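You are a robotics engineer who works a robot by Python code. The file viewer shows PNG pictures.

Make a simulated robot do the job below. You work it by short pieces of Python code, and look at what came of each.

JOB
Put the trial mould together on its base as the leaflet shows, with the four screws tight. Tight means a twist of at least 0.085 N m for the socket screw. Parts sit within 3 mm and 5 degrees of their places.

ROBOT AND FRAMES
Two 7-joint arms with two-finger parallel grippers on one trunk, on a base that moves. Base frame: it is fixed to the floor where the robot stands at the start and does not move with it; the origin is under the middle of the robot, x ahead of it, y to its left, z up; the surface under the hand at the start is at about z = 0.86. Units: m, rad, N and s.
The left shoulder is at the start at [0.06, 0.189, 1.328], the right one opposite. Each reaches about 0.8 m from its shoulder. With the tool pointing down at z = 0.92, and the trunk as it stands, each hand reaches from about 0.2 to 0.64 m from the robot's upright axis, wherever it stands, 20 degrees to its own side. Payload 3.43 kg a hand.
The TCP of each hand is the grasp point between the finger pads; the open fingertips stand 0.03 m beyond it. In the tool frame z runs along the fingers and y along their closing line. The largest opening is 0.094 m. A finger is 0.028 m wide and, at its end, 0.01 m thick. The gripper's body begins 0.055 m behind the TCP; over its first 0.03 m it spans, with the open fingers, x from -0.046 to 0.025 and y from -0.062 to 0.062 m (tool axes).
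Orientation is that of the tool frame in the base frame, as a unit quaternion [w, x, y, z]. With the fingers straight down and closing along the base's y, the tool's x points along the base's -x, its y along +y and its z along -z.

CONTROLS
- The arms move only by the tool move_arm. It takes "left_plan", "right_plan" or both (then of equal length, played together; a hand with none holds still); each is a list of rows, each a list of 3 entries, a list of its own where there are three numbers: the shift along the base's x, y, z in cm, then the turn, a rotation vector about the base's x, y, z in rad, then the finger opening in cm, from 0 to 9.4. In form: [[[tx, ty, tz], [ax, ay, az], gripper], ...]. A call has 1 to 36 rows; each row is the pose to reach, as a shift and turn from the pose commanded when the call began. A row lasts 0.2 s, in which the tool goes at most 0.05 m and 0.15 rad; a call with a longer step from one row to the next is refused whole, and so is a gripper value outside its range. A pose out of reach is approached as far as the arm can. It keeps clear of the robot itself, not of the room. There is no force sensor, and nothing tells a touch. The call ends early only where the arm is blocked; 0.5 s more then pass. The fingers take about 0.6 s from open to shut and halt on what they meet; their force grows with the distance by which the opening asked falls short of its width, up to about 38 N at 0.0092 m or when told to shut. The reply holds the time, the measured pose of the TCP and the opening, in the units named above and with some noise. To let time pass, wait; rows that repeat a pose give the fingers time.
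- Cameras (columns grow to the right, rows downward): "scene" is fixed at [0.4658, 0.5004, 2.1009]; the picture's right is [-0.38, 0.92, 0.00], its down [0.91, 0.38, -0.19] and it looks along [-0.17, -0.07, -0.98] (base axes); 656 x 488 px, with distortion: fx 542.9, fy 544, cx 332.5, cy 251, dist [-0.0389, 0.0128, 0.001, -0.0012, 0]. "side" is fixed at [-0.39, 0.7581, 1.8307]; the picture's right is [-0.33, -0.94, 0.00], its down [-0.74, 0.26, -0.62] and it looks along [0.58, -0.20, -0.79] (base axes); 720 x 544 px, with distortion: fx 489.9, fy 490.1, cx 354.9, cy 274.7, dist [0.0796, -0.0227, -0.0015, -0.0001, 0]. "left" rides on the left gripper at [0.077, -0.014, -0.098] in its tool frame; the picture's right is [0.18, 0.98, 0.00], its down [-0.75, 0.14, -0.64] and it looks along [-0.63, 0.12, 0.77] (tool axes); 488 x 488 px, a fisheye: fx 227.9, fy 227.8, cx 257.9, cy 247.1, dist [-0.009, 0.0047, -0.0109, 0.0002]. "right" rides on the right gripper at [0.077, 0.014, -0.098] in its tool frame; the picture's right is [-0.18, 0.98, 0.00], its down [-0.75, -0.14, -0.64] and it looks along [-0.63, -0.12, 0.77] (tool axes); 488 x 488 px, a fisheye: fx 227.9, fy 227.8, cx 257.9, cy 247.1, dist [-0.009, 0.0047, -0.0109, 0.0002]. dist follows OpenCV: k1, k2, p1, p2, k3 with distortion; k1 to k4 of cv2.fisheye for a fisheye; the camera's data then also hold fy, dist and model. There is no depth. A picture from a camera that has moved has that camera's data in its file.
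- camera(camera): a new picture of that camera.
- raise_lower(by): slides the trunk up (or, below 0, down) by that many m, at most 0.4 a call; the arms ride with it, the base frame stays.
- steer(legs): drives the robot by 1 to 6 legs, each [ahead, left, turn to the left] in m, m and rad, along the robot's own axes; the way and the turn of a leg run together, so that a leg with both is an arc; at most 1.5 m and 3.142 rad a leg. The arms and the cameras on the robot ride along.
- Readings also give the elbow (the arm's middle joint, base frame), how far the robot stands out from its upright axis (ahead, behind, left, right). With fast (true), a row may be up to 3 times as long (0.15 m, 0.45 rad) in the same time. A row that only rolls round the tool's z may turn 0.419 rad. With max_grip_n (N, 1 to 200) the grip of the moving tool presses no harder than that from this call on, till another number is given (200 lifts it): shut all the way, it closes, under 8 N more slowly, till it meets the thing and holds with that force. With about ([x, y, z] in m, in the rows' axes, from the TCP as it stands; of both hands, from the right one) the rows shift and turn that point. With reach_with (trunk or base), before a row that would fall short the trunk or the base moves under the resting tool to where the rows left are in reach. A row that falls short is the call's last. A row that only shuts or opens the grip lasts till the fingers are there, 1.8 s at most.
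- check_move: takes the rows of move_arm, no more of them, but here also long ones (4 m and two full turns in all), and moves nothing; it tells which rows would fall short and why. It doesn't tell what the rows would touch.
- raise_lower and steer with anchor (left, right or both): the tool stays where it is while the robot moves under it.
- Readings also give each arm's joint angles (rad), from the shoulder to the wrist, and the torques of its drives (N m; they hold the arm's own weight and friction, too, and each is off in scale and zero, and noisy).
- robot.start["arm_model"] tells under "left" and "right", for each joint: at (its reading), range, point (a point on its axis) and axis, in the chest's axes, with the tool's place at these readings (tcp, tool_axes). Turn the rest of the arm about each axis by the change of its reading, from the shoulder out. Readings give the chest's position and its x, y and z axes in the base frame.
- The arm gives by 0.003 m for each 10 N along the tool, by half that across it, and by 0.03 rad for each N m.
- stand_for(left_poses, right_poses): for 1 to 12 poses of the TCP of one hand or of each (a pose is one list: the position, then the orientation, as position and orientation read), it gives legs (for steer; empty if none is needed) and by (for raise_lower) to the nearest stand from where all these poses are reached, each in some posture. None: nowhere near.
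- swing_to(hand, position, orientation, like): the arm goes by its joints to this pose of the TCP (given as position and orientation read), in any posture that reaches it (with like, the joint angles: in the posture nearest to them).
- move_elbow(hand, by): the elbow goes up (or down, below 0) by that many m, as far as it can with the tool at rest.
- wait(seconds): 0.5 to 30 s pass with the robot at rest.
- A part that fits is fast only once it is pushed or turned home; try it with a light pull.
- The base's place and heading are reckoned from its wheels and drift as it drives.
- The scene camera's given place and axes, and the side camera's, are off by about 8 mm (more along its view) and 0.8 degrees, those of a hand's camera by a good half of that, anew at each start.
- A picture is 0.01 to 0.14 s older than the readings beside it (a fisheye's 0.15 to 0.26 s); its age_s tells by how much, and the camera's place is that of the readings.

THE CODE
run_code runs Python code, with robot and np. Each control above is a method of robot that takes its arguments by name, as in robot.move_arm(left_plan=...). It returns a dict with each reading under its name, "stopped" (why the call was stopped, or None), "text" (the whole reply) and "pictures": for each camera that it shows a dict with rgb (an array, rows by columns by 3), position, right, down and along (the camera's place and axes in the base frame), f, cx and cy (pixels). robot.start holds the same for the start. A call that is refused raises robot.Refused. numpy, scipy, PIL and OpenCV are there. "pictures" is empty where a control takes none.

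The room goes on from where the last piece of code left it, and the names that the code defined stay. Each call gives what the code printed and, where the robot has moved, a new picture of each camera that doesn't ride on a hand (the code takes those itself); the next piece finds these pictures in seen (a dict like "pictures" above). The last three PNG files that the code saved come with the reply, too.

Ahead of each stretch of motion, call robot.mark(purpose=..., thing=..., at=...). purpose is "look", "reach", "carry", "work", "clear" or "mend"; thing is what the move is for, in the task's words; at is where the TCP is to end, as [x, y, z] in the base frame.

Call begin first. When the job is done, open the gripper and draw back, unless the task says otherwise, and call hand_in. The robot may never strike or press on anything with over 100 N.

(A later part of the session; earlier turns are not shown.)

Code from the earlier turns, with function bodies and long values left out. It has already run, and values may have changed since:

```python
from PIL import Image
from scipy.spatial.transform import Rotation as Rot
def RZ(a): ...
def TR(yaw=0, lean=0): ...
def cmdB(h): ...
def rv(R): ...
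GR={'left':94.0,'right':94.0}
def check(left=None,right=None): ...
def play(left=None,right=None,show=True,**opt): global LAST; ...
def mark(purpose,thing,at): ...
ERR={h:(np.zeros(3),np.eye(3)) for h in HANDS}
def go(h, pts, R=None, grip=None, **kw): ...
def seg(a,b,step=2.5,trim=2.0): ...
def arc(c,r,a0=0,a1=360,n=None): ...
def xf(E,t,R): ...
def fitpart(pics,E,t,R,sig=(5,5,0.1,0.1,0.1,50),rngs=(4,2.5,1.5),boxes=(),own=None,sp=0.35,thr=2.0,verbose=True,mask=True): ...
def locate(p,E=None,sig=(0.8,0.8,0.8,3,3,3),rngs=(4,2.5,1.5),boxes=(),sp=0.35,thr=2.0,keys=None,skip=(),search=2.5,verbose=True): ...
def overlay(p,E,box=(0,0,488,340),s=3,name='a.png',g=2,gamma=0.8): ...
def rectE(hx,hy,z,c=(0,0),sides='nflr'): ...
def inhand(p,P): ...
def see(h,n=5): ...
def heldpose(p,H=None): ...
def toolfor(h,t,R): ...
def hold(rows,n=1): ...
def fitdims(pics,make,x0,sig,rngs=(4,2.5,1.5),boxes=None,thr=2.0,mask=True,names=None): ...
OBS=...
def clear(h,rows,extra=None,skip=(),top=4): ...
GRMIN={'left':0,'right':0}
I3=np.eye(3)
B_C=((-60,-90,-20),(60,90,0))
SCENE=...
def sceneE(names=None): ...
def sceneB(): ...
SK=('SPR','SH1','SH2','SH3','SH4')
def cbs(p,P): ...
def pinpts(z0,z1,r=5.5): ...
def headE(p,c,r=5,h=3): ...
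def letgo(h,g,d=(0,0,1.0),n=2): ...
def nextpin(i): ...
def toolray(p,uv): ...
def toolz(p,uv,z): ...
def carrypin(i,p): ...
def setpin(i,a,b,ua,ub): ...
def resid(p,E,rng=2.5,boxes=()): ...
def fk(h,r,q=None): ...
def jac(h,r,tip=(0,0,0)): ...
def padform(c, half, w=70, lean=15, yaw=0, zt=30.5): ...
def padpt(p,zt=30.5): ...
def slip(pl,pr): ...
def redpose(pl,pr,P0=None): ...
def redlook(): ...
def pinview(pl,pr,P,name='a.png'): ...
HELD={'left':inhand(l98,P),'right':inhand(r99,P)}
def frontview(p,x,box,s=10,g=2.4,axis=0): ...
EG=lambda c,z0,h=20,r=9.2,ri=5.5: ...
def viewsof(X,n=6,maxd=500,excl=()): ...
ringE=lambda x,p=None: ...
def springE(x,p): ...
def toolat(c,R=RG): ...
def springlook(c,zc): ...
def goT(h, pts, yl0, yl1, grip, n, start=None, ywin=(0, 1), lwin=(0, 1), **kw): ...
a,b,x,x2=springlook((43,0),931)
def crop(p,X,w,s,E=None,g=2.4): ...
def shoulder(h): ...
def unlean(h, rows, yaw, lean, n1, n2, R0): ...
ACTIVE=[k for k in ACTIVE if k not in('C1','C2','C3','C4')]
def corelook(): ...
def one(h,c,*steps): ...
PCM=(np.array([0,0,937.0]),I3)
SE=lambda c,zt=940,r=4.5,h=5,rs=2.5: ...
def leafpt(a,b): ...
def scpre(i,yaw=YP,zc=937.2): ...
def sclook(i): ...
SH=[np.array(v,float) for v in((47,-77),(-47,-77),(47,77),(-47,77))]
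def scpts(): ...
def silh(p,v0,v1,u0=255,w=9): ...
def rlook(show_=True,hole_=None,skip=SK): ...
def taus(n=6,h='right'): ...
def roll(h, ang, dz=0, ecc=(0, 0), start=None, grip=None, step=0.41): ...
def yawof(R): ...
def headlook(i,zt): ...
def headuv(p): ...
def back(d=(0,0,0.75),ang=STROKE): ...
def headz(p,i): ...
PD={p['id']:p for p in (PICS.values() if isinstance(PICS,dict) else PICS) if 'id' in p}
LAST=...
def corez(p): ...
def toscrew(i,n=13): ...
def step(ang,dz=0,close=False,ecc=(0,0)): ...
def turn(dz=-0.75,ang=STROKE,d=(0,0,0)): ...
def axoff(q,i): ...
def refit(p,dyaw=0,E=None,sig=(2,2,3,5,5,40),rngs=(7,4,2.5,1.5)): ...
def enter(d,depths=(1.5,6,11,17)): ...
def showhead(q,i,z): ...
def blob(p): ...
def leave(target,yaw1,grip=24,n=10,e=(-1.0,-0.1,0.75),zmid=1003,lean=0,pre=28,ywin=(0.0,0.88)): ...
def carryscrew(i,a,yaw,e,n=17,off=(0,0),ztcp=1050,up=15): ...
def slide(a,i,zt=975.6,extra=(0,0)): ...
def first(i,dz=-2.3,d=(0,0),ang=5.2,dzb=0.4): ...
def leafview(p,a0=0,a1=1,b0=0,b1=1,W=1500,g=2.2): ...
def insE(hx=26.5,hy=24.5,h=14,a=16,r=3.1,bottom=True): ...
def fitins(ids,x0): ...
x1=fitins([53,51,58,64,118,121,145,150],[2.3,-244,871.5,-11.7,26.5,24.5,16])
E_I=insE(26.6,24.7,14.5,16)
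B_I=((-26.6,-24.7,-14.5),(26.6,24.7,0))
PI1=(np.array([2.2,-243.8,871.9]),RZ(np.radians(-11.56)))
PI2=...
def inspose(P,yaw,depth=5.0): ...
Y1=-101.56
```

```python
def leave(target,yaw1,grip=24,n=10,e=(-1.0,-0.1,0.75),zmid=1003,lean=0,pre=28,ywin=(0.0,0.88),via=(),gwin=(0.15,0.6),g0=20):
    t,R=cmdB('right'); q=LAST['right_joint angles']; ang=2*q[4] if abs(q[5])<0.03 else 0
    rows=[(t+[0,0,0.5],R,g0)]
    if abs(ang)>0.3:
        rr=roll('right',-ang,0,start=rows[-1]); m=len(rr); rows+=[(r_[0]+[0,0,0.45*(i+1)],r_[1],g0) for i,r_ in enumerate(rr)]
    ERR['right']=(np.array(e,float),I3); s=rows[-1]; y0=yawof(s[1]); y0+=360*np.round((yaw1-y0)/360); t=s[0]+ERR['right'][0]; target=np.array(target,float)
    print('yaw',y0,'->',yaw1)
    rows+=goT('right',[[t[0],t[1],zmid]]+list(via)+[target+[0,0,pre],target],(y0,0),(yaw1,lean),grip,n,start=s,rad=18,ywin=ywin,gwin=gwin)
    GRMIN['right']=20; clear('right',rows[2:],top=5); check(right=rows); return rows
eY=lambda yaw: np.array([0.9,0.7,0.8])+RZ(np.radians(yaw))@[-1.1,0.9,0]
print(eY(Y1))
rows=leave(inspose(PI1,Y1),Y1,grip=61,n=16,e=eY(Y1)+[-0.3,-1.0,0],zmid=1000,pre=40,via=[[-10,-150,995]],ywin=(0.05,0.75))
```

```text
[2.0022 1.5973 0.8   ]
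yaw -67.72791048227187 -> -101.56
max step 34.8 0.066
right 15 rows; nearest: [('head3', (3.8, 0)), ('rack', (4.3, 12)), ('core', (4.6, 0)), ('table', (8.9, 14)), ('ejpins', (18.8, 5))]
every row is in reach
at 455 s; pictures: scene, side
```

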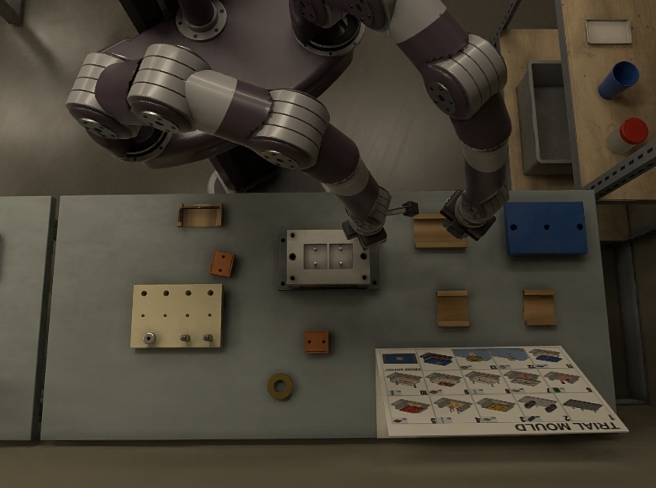

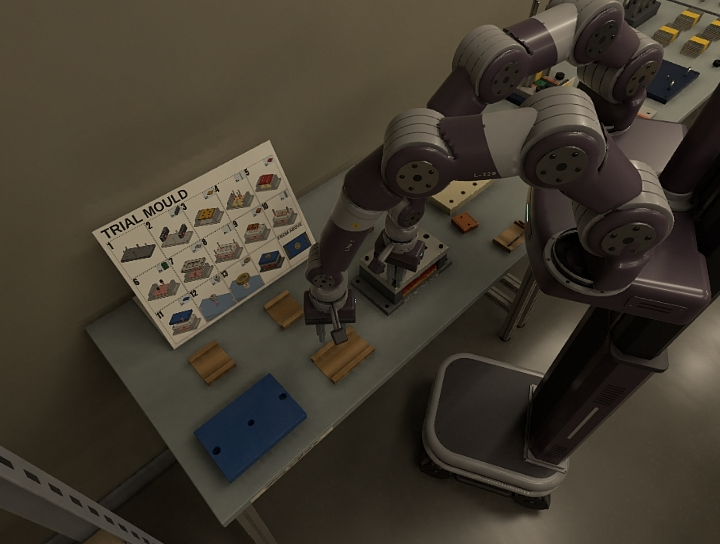

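```python
rows=leave(inspose(PI1,Y1)+[0,0,19],Y1,grip=61,n=15,e=eY(Y1)+[-0.3,-1.0,0],zmid=1000,pre=25,via=[[-10,-150,995]],ywin=(0.05,0.75))
mark('reach','orange insert',inspose(PI1,Y1))
r=play(right=hold(rows))
NM=['base','railL','railR','red','core','rack','ins1','ins2']
r180=see('right'); locate(r180,sceneE(NM),sig=(2,2,2,5,5,5),boxes=sceneB(),skip=SK); r180['edgepts']=[]
overlay(r180,sceneE(NM),(0,0,488,340),3.5,'a.png',g=1.5);
```

```text
yaw -67.72791048227187 -> -101.56
max step 35.5 0.07
right 14 rows; nearest: [('head3', (3.8, 0)), ('core', (5.0, 0)), ('rack', (5.8, 13)), ('ejpins', (18.7, 5)), ('head1', (19.2, 6))]
every row is in reach
right B [   5.9 -248.3  920.5] err [ 4.6 -3.7  0.9] rot [ 0.05 -0.1   0.33] grip 61.6 q [ 0.11  0.69  1.11  1.68  0.   -0.33  2.18] tau [-0.91, -8.38, -4.47, 0.64, -0.11, -0.21, -0.03]
t 458.6 stopped None chest z 1.3393
right 181 moved [ 0.43  0.44  0.94 -1.5   5.69  3.32] +- [0.12 0.11 0.13 1.34 1.37 0.84] {'I1a': [0.2, -0.2], 'I1b': [-0.3, 0.1]} edges 321 0.16
   tool [   3.41 -243.52  921.34] [  -0.35    0.16 -101.37] err [2.13 1.03 1.74] [-1.5  5.7  3.3]
at 459 s; pictures: scene, side, a.png
```

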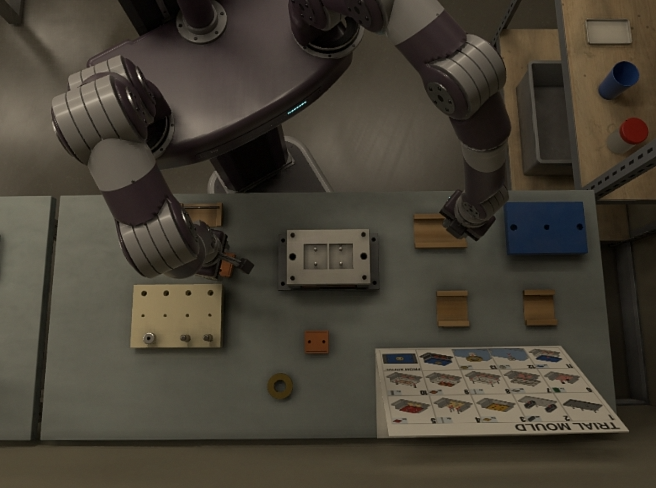

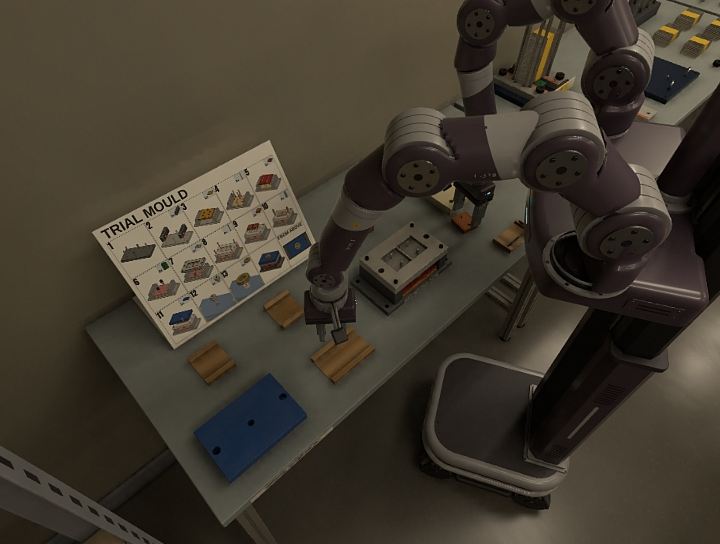

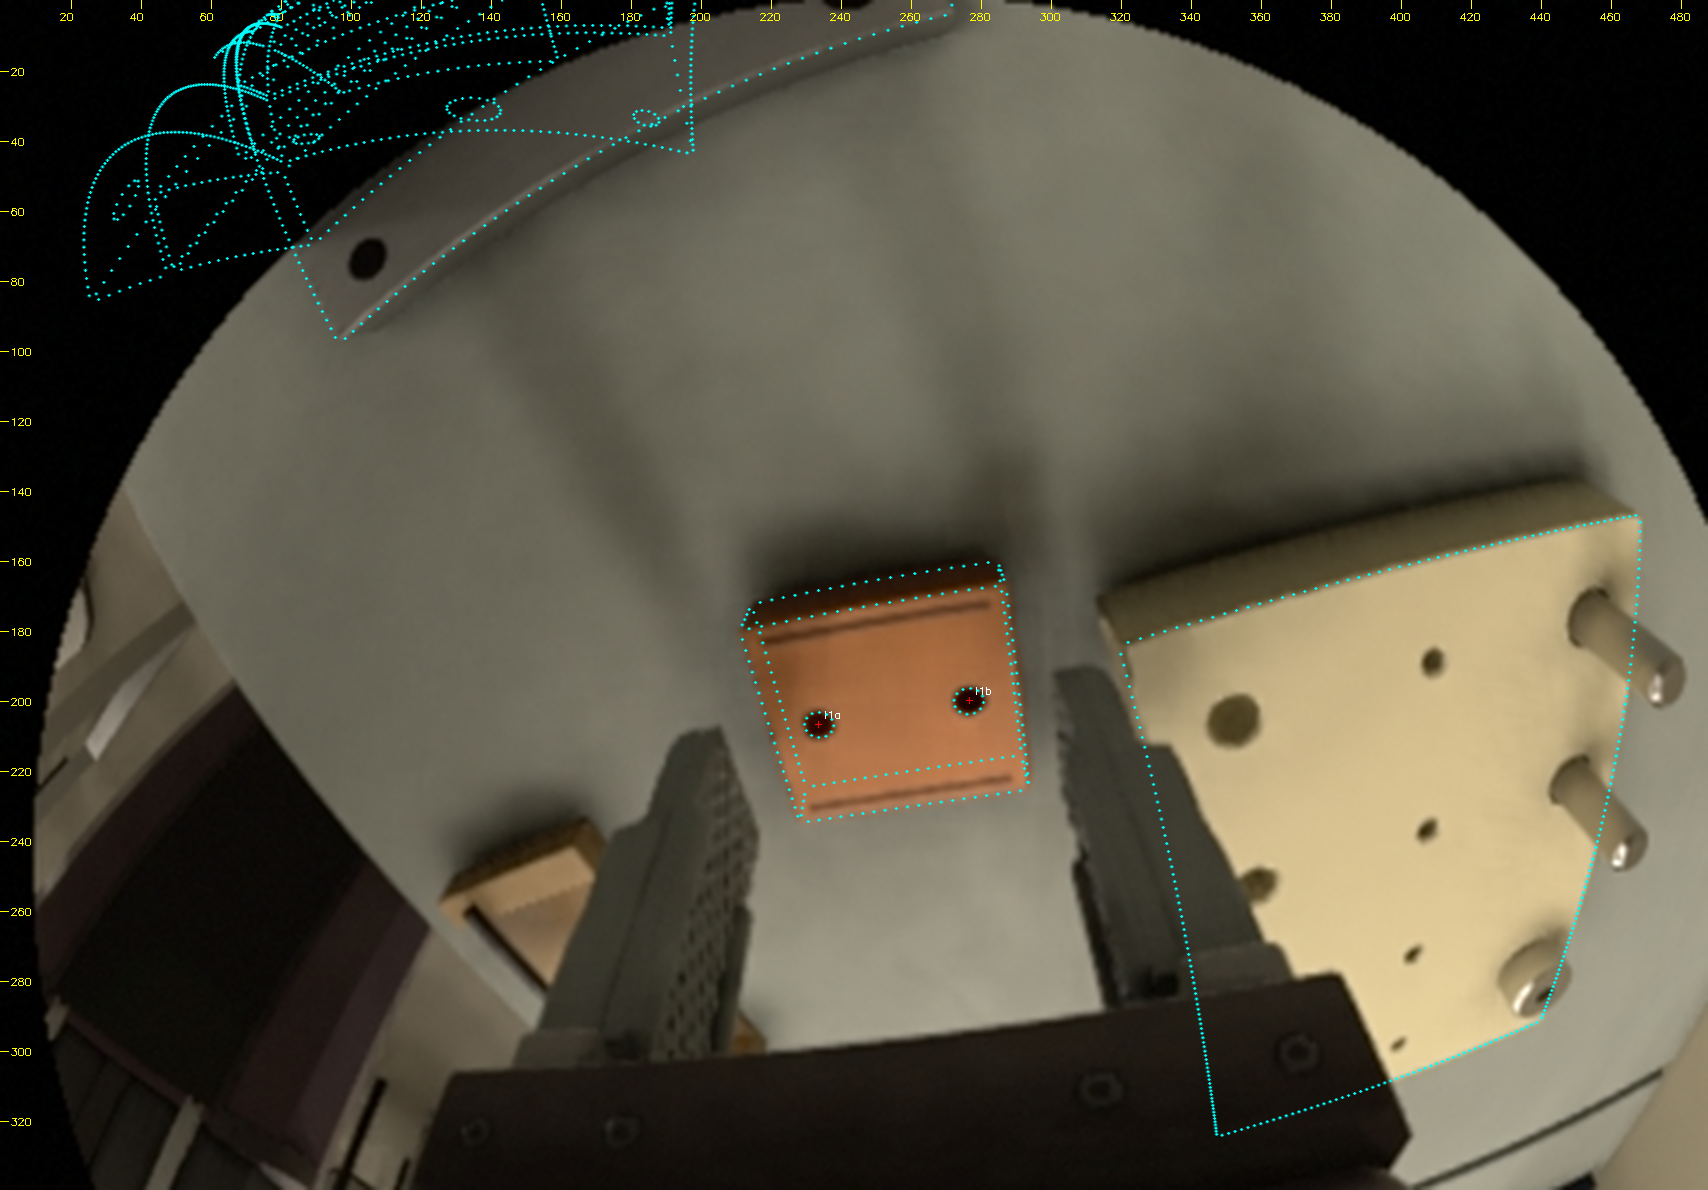

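```python
ERR['right']=(np.array([2.1,1.0,1.2]),Rot.from_rotvec([-0.001,0.003,0.0033]).as_matrix())
rows=go('right',[inspose(PI1,Y1)],TR(Y1),60,n=3); GRMIN['right']=53; clear('right',rows)
rows+=[(rows[-1][0],rows[-1][1],0)]
r=play(right=hold(rows))
NM=['base','railL','railR','red','core','rack','ins2']; ACTIVE[:]=[k for k in ACTIVE if not k.startswith('I1')] if isinstance(ACTIVE,list) else ACTIVE
SK=('SPR','SH1','SH2','SH3','SH4','I1a','I1b')
r181=see('right'); locate(r181,sceneE(NM),sig=(1,1,1,4,4,4),boxes=sceneB(),skip=SK)
P=fitpart([r181],E_I,*PI1,sig=(3,3,0.3,3,3,30),own=B_I); print(P[0],np.degrees(rv(P[1]))); HELD['right']=inhand(r181,P); print(HELD['right'][0],np.degrees(rv(HELD['right'][1]@(TR(-90).T).T)))
overlay(r181,xf(E_I,*P),(180,150,330,270),10,'a.png',g=1.8);
```

```text
right 3 rows; nearest: [('rack', (4.5, 0)), ('table', (8.9, 2)), ('cradle', (44.4, 1)), ('core', (74.3, 2))]
right B [   5.9 -250.3  900.6] err [ 5.1 -5.3  0.4] rot [ 0.05 -0.03  0.27] grip 53.9 q [ 0.12  0.76  1.11  1.61 -0.01 -0.35  2.19] tau [-1.0, -9.23, -3.99, 1.17, -0.13, -0.27, -0.01]
t 460.3 stopped None chest z 1.3393
right 182 moved [-0.42  0.62 -1.03  1.43 -3.74 -1.33] +- [0.51 0.11 0.24 1.41 2.33 1.56] {} edges 178 0.1
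   tool [   2.56 -243.34  900.37] [   0.25   -0.08 -101.64] err [1.68 1.62 0.17] [ 0.4 -0.7  2. ]
fit [ 0.34  1.08 -0.17  1.94 -0.43 -4.65] +- [0.14 0.14 0.23 2.78 2.96 5.22] n [97] med 0.26
[   2.5437 -242.7161  871.7298] [  0.113   -0.0131 -11.8263]
[ 0.5482 -0.2379 28.6369] [ 0.1919 -0.0101  0.1903]
at 460 s; pictures: scene, side, a.png
```

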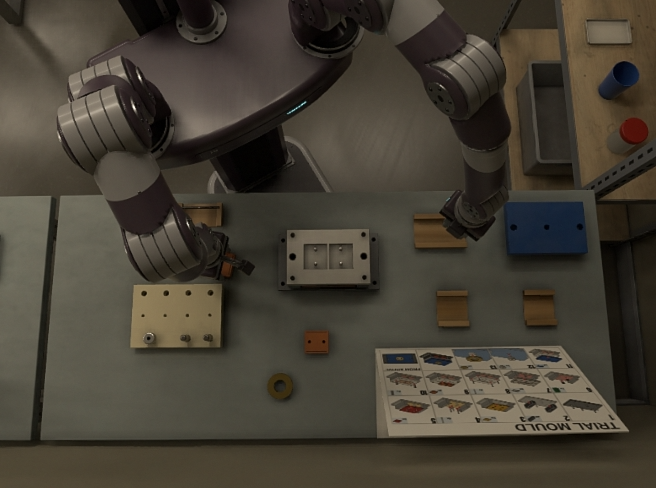

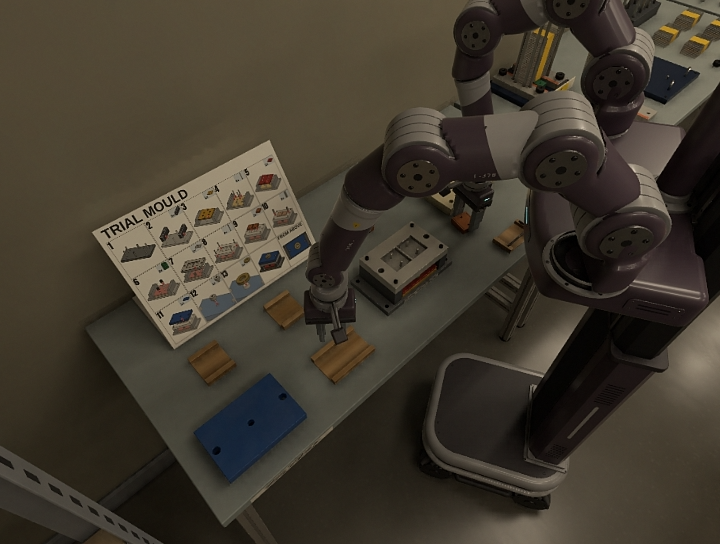

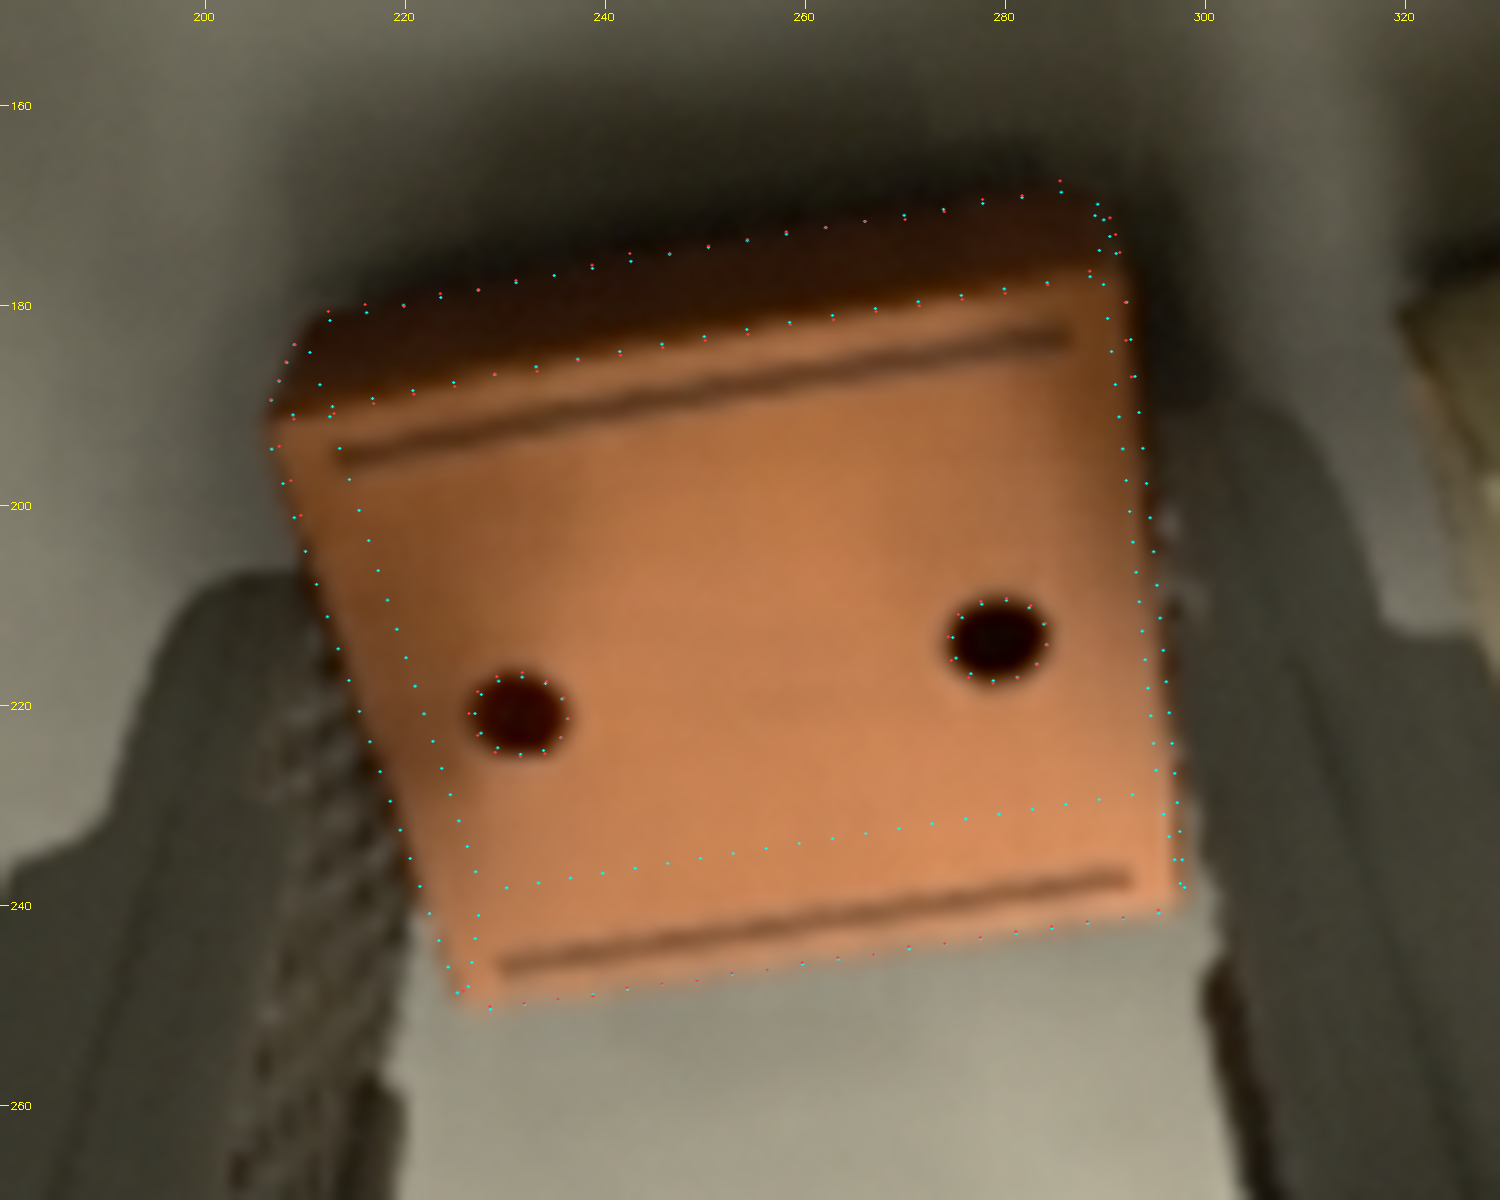

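```python
def inspts():
    H=HELD['right']; return xf(E_I,*H)[:,:3]
def carryins(c,ztop,e,n=14,via=None):
    t,R=cmdB('right'); y0=yawof(R); tt,RR=toolfor('right',np.r_[c,ztop],RZ(np.radians(via)) if via is not None else I3)
    ERR['right']=(np.array(e,float),I3); s=t+ERR['right'][0]; zz=tt[2]+12
    rows=go('right',[np.r_[s[:2]+0.12*(tt-s)[:2],zz-15] if False else np.r_[s[:2],zz-10],np.r_[0.5*(s+tt)[:2],zz+5],np.r_[tt[:2],zz],tt],RR,0,n=n,rad=35,rwin=(0.08,0.85))
    clear('right',rows[1:],inspts(),skip=('table',),top=6); check(right=rows); return rows
rows=carryins((0,-27.5),961.5,eY(-90)+[0,0,0]); print(rows[-1][0],yawof(rows[-1][1]))
```

```text
right 13 rows; nearest: [('ejpins', (3.0, 12)), ('rack', (8.7, 0)), ('pin2', (8.8, 12)), ('pin3', (8.8, 12)), ('core', (10.0, 12)), ('head0', (21.8, 10))]
every row is in reach
[ -1.6561 -29.8526 989.3374] -89.80966005570043
at 460 s; pictures: scene, side
```

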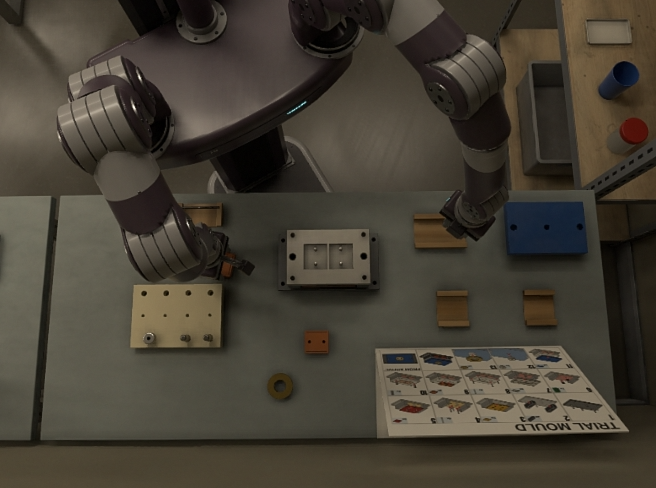

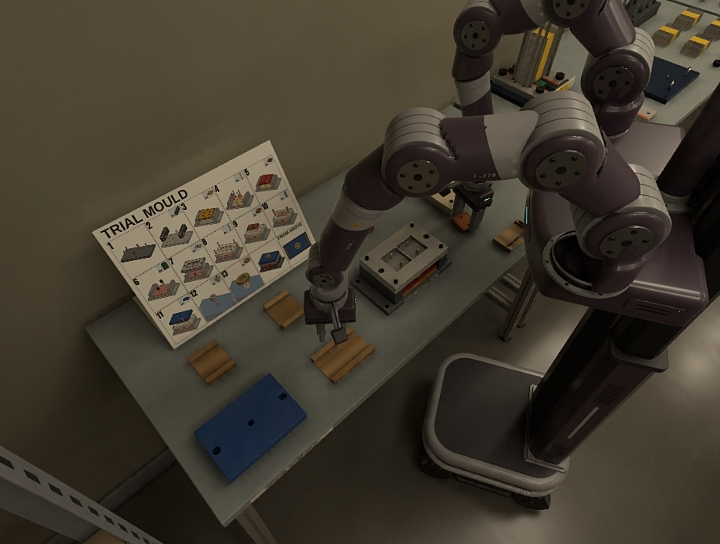

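```python
P_,E_,B__=SCENE['core']; keep=np.min([np.linalg.norm(E_[:,:2]-s_,axis=1) for s_ in SH],0)>6; SCENE['core']=(P_,E_[keep],B__); SCENE.pop('ins1')
HEADB=[(np.r_[s_,942.],I3,(-4.6,-4.6,-5),(4.6,4.6,0)) for s_ in SH]
def inslook(c,names=None,sig=(2,2,2,5,5,8),box=(150,100,370,290)):
    a=see('right'); H=heldpose(a); hb=[(H[0],H[1],np.array(B_I[0])-1.5,np.array(B_I[1])+1.5)]
    locate(a,sceneE(names or NM),sig=sig,boxes=sceneB()+HEADB+hb,skip=SK); ep=a['edgepts']
    P=fitpart([a],E_I,*heldpose(a),sig=(1,1,0.3,4,4,10),own=B_I); HELD['right']=inhand(a,P)
    print('insert',P[0].round(2),np.degrees(rv(P[1])).round(2),'in hand',HELD['right'][0].round(2)); a['edgepts']=np.vstack([ep,a['edgepts']])
    overlay(a,np.vstack([xf(E_I,*P),sceneE(['core'])]),box,7,'a.png',g=1.5); return a,P
mark('carry','orange insert',rows[-1][0]+ERR['right'][0])
r=play(right=hold(rows,2))
r182,P=inslook((0,-27.5))
```

```text
right B [  1.9 -34.  990.3] err [ 3.6 -4.1  1. ] rot [0.21 0.06 0.07] grip 53.9 q [-0.51  0.65  0.76  1.57  0.    0.16  2.6 ] tau [-0.52, -12.67, -8.72, -2.05, -0.22, -0.16, -0.03]
t 463.6 stopped None chest z 1.338
right 183 moved [-1.52 -0.3   0.29  4.13 -2.4  -2.04] +- [0.1  0.12 0.12 1.27 0.87 0.6 ] {'I2a': [-0.3, -0.3], 'I2b': [-0.4, -0.3]} edges 500 0.25
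   tool [ -1.38 -28.35 990.42] [  0.45  -0.07 -89.93] err [0.28 1.5  1.09] [ 4.1 -2.4 -2. ]
fit [-0.09  0.35  0.03  2.81  0.03  1.57] +- [0.13 0.16 0.24 3.64 3.87 4.88] n [97] med 0.39
insert [ -1.54 -27.33 961.82] [ 0.4  -0.14 -0.03] in hand [ 0.9  -0.32 28.61]
at 464 s; pictures: scene, side, a.png
```

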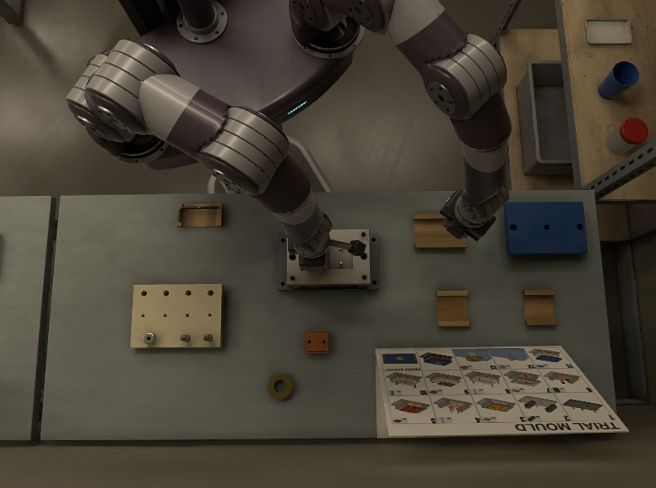

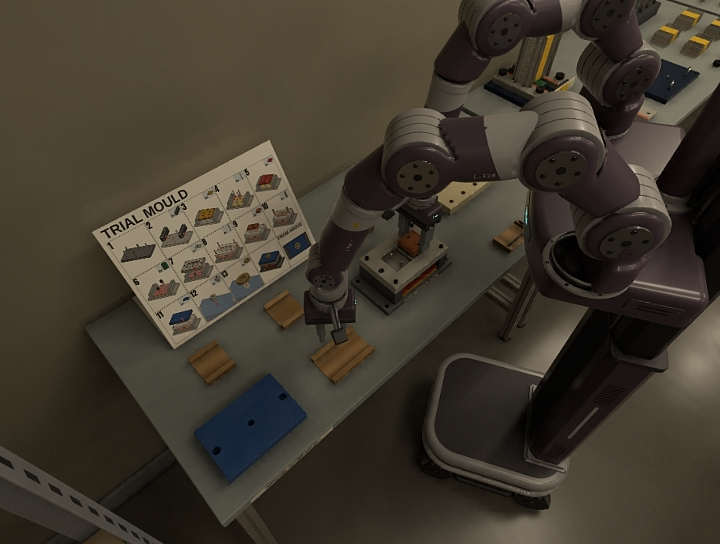

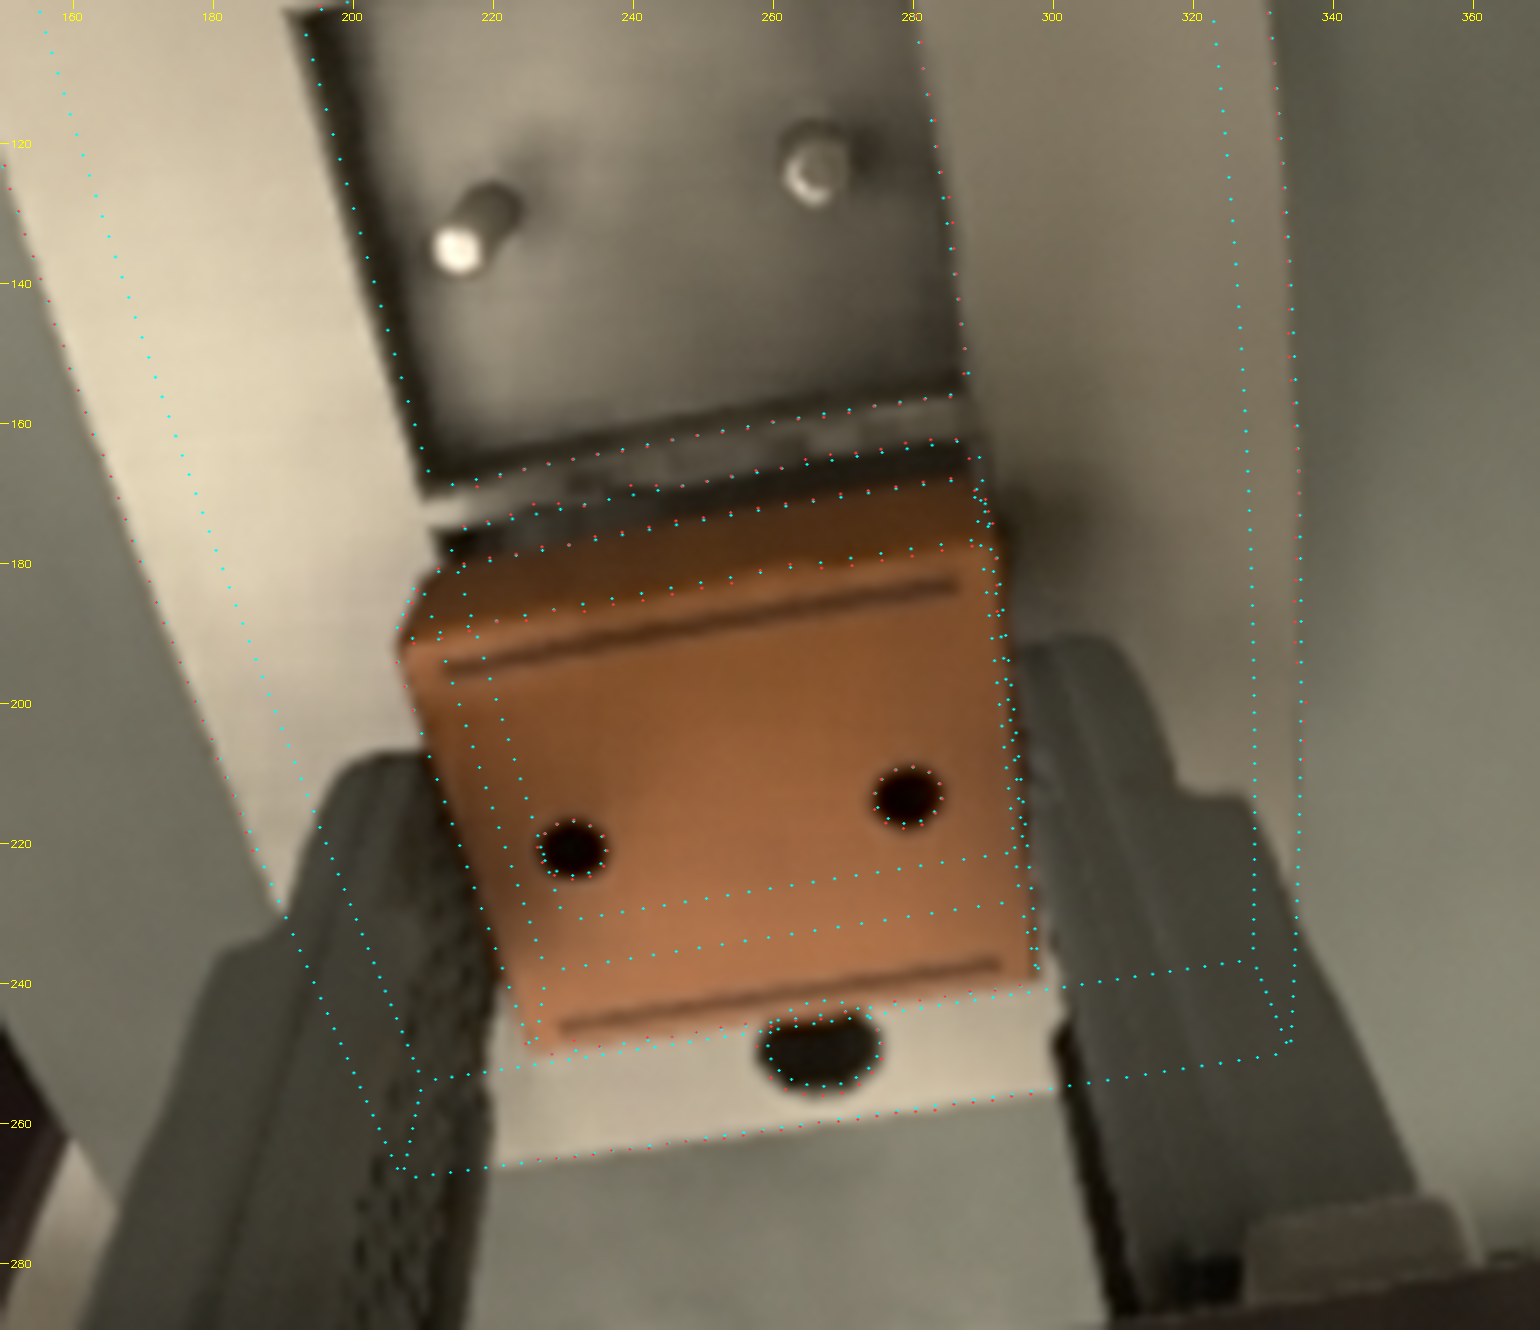

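```python
def force(h,r,tau0):
    J=jac(h,r); return np.linalg.lstsq(J[:3].T,np.array(r[h+'_joint torques'])-tau0,rcond=None)[0].round(1)
def lower(d,depths,h='right',n=2,rot=None):
    t,R=cmdB(h); d=np.r_[d,0]; Rn=R if rot is None else Rot.from_rotvec(np.radians(rot)).as_matrix()@R
    dt=(R-Rn)@np.array([0,0,36.]); rows=[(t+d+dt+[0,0,-z],Rn,GR[h]) for z in depths]; tau0=np.array(LAST[h+'_joint torques'])
    r=play(**{h:hold(rows,n)}); print('force',force(h,r,tau0)); return r
TAU0=np.array(LAST['right_joint torques'])
lower((1.5,-0.2),(0.8,2.5,5,8,11.5),rot=(-0.25,0,0))
r183,P=inslook((0,-27.5))
```

```text
right B [  3.3 -34.7 978.5] err [ 3.4 -4.8  0.7] rot [ 0.59  0.29 -0.02] grip 53.9 q [-0.51  0.69  0.76  1.54  0.02  0.15  2.58] tau [-0.12, -12.91, -8.46, -1.75, -0.24, -0.23, -0.03]
t 465.1 stopped None chest z 1.3399
force [ 0.6 -1.3  1.2]
right 184 moved [-0.43  0.09 -0.    5.9  -1.79 -1.79] +- [0.09 0.11 0.1  1.2  0.82 0.59] {'I2a': [-0.4, -0.3], 'I2b': [-0.4, -0.6]} edges 481 0.26
   tool [ -0.31 -28.31 978.92] [  0.6   -0.08 -90.03] err [-0.15  1.59  1.08] [10.  -4.2 -3.8]
fit [-0.12  0.09  0.04  1.38  0.04  0.46] +- [0.12 0.15 0.24 3.55 3.86 4.6 ] n [97] med 0.29
insert [ -0.54 -27.15 950.36] [ 0.56 -0.23 -0.1 ] in hand [ 0.99 -0.45 28.56]
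at 465 s; pictures: scene, side, a.png
```

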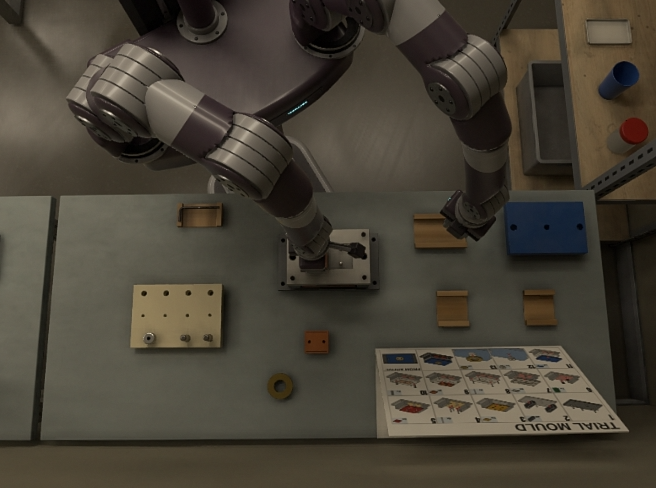

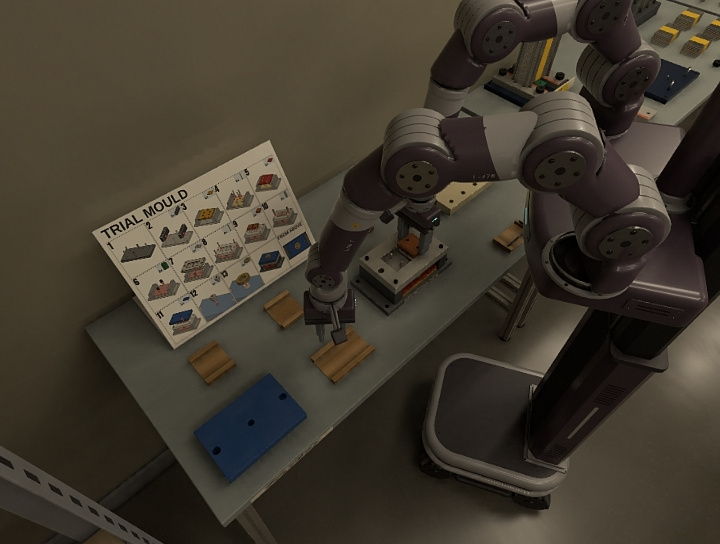

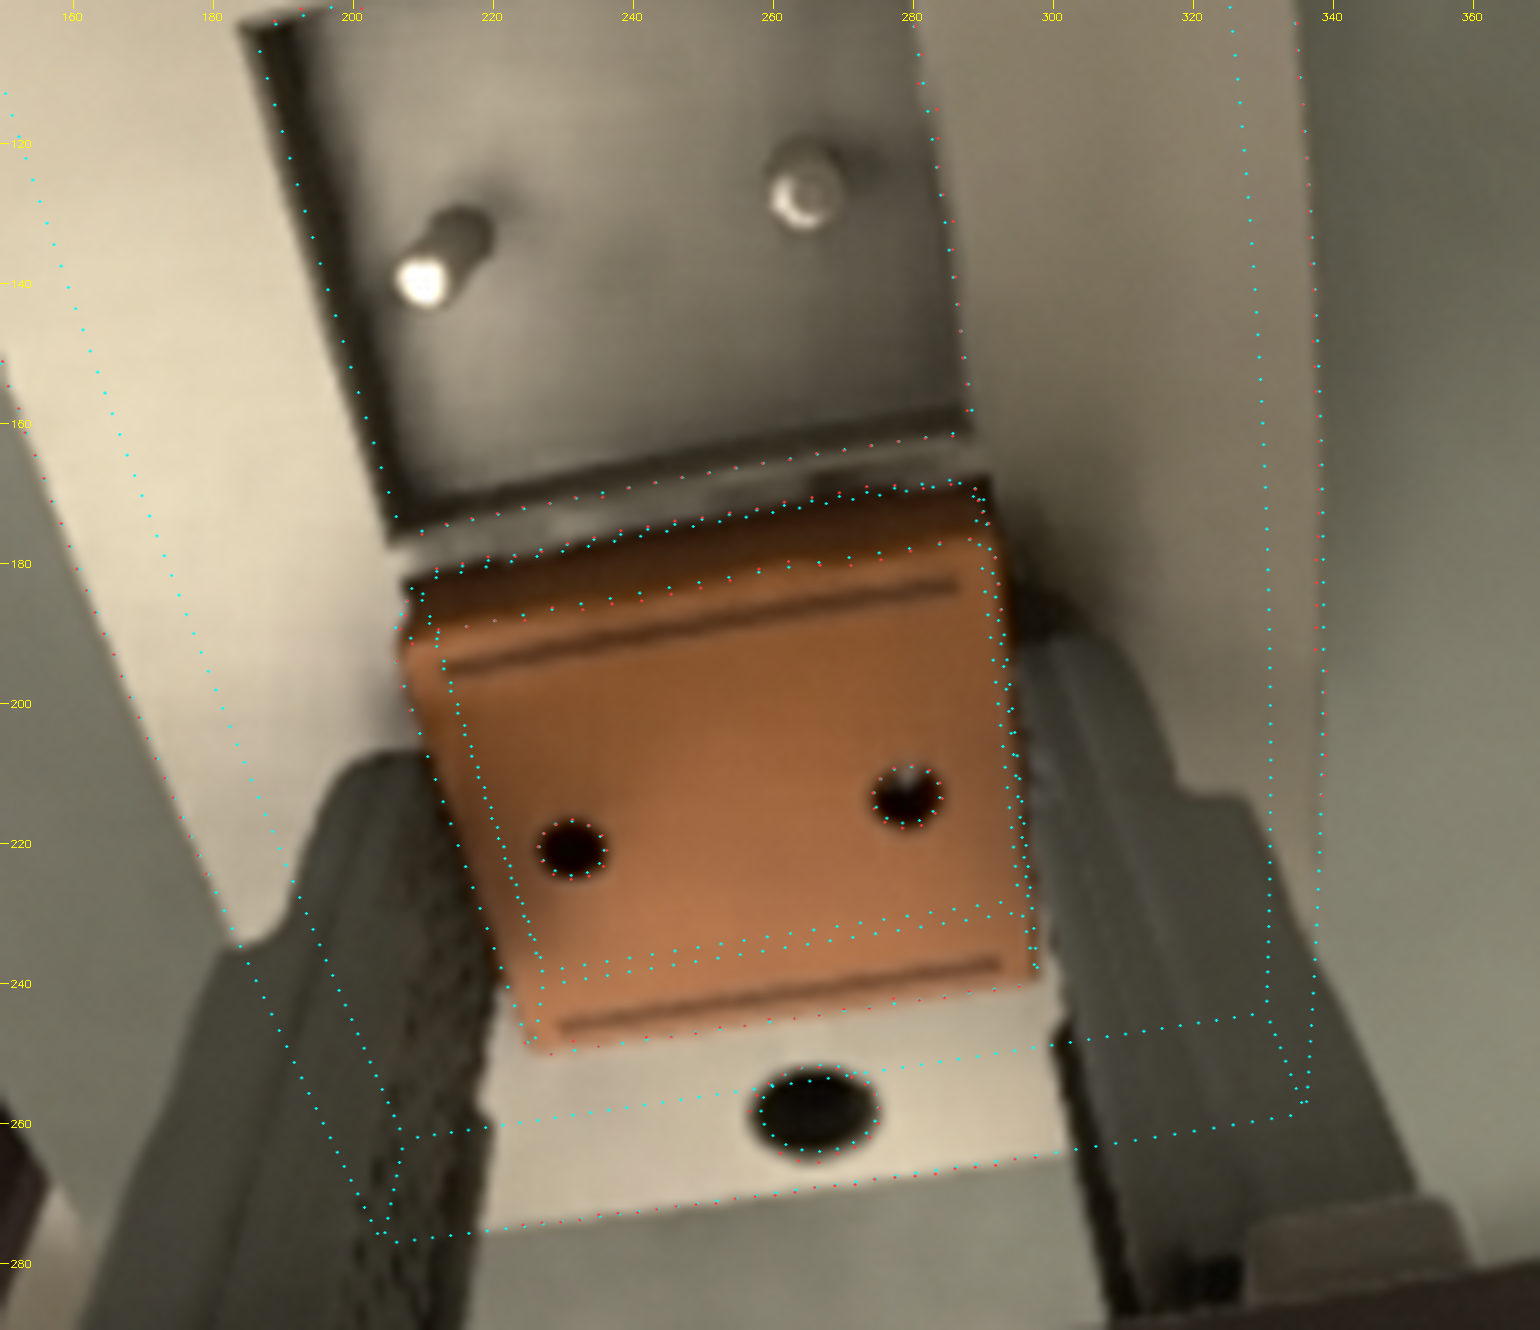

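```python
lower((0.15,-0.25),(2.5,5.5,8,10),n=1)
r184,P=inslook((0,-27.5))
```

```text
right B [  3.9 -35.2 973.3] err [ 3.9 -5.   5.5] rot [ 0.43  0.32 -0.02] grip 53.9 q [-0.5   0.71  0.76  1.52  0.02  0.14  2.58] tau [0.11, -9.54, -6.03, -1.37, -0.36, -0.45, 0.02]
t 466.3 stopped None chest z 1.3381
force [  1.    0.3 -11.1]
right 185 moved [ 0.16  0.27  3.83 -0.74  2.04 -0.52] +- [0.08 0.1  0.1  1.14 0.79 0.58] {'I2a': [-0.4, -0.3], 'I2b': [-0.5, -0.4]} edges 477 0.26
   tool [ -0.   -28.29 972.75] [  0.48  -0.02 -90.06] err [0.   1.86 4.91] [ 9.3 -2.1 -4.4]
fit [ 0.41  0.12  0.06  1.09 -0.46  1.24] +- [0.17 0.18 0.26 3.63 3.9  5.42] n [85] med 0.45
insert [  0.11 -27.03 944.24] [ 0.59 -0.14 -0.06] in hand [ 1.12 -0.04 28.51]
at 466 s; pictures: scene, side, a.png
```

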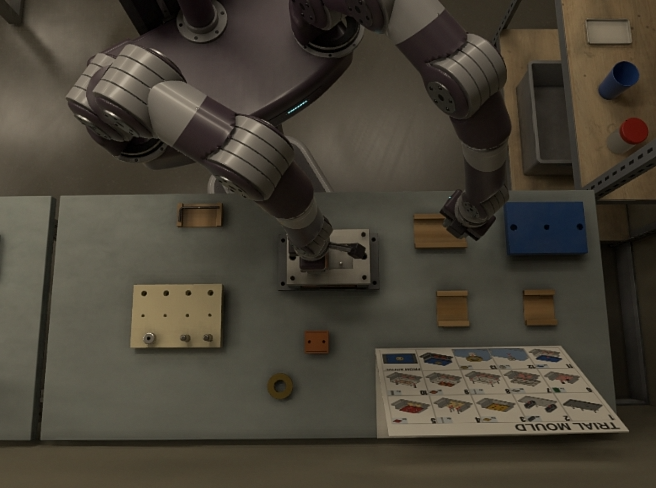

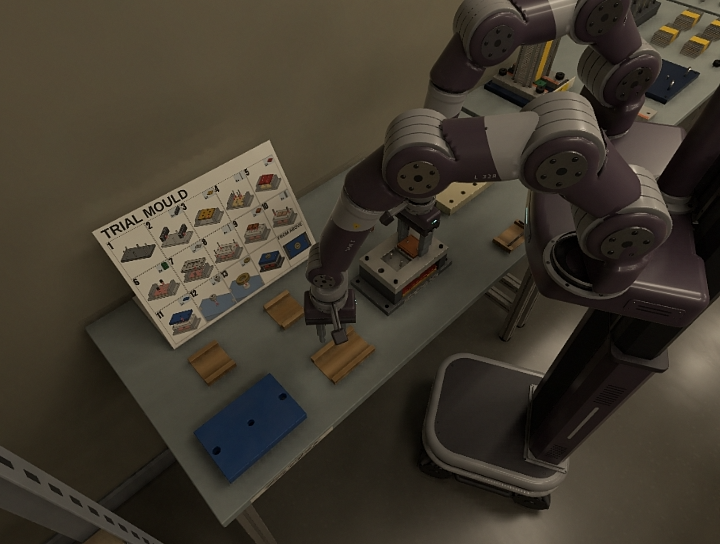

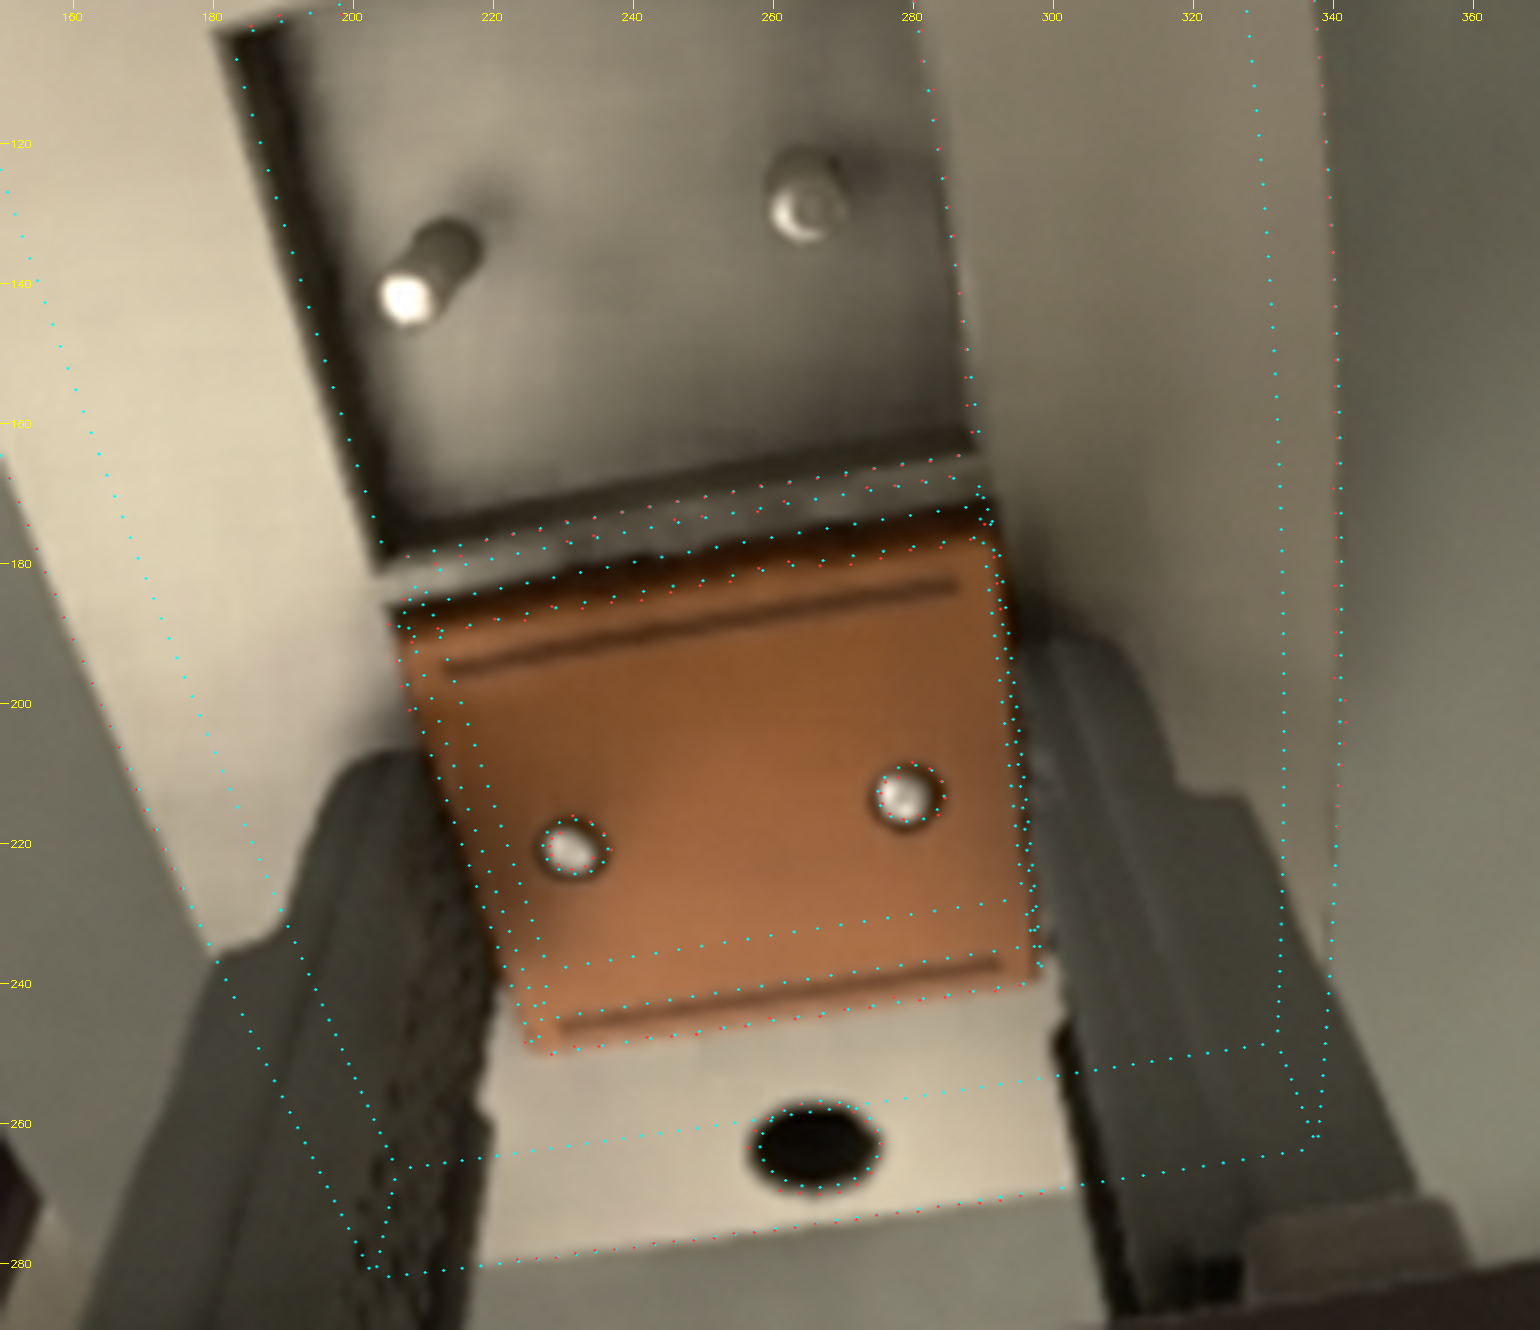

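```python
PI1=(np.array([0,-27.3,944.]),I3); E_IT=insE(26.6,24.7,7,16,bottom=False)[:-24]; B_IT=((-26.6,-24.7,-7),(26.6,24.7,0))
SCENE['ins1']=(PI1,E_IT,B_IT); OBS['ins1']=([-27,-52.5,937],[27,-2.5,944]); OBS.pop('ins2',None); OBS.pop('ejpins',None); OBS['ejpins']=([-20,24,900],[20,31,944])
def away(target,yaw1,grip,n,e,up=3.8,g0=60,zmid=1003,pre=28,via=(),ywin=(0.08,0.88),gwin=(0.2,0.7),h='right',lean=0,rad=18,gmin=20):
    # ease the press off, open, rise and go on to the target
    t,R=cmdB(h); rows=[(t+[0,0,up],R,GR[h]),(t+[0,0,up],R,g0)] if up>1 else [(t+[0,0,up],R,g0)]; m=len(rows)
    ERR[h]=(np.array(e,float),I3); s=rows[-1]; y0=yawof(R); y0+=360*np.round((yaw1-y0)/360); t=s[0]+ERR[h][0]; target=np.array(target,float)
    rows+=goT(h,[[t[0],t[1],zmid]]+list(via)+[target+[0,0,pre],target],(y0,0),(yaw1,lean),grip,n,start=s,rad=rad,ywin=ywin,gwin=gwin)
    GRMIN[h]=gmin; clear(h,rows[m:],top=5); check(**{h:rows}); return rows
Y2=-0.47; print(eY(Y2))
rows=away(inspose(PI2,Y2,5.3),Y2,63,17,eY(Y2)+[0,-0.8,0],zmid=995,pre=45,via=[[110,-28,995]],gmin=53,ywin=(0.12,0.92))
```

```text
[-0.1926  1.609   0.8   ]
max step 20.9 0.143
right 17 rows; nearest: [('core', (-1.5, 0)), ('ins1', (-0.7, 0)), ('pin2', (7.9, 0)), ('pin3', (8.1, 0)), ('table', (8.7, 16))]
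every row is in reach
at 466 s; pictures: scene, side
```

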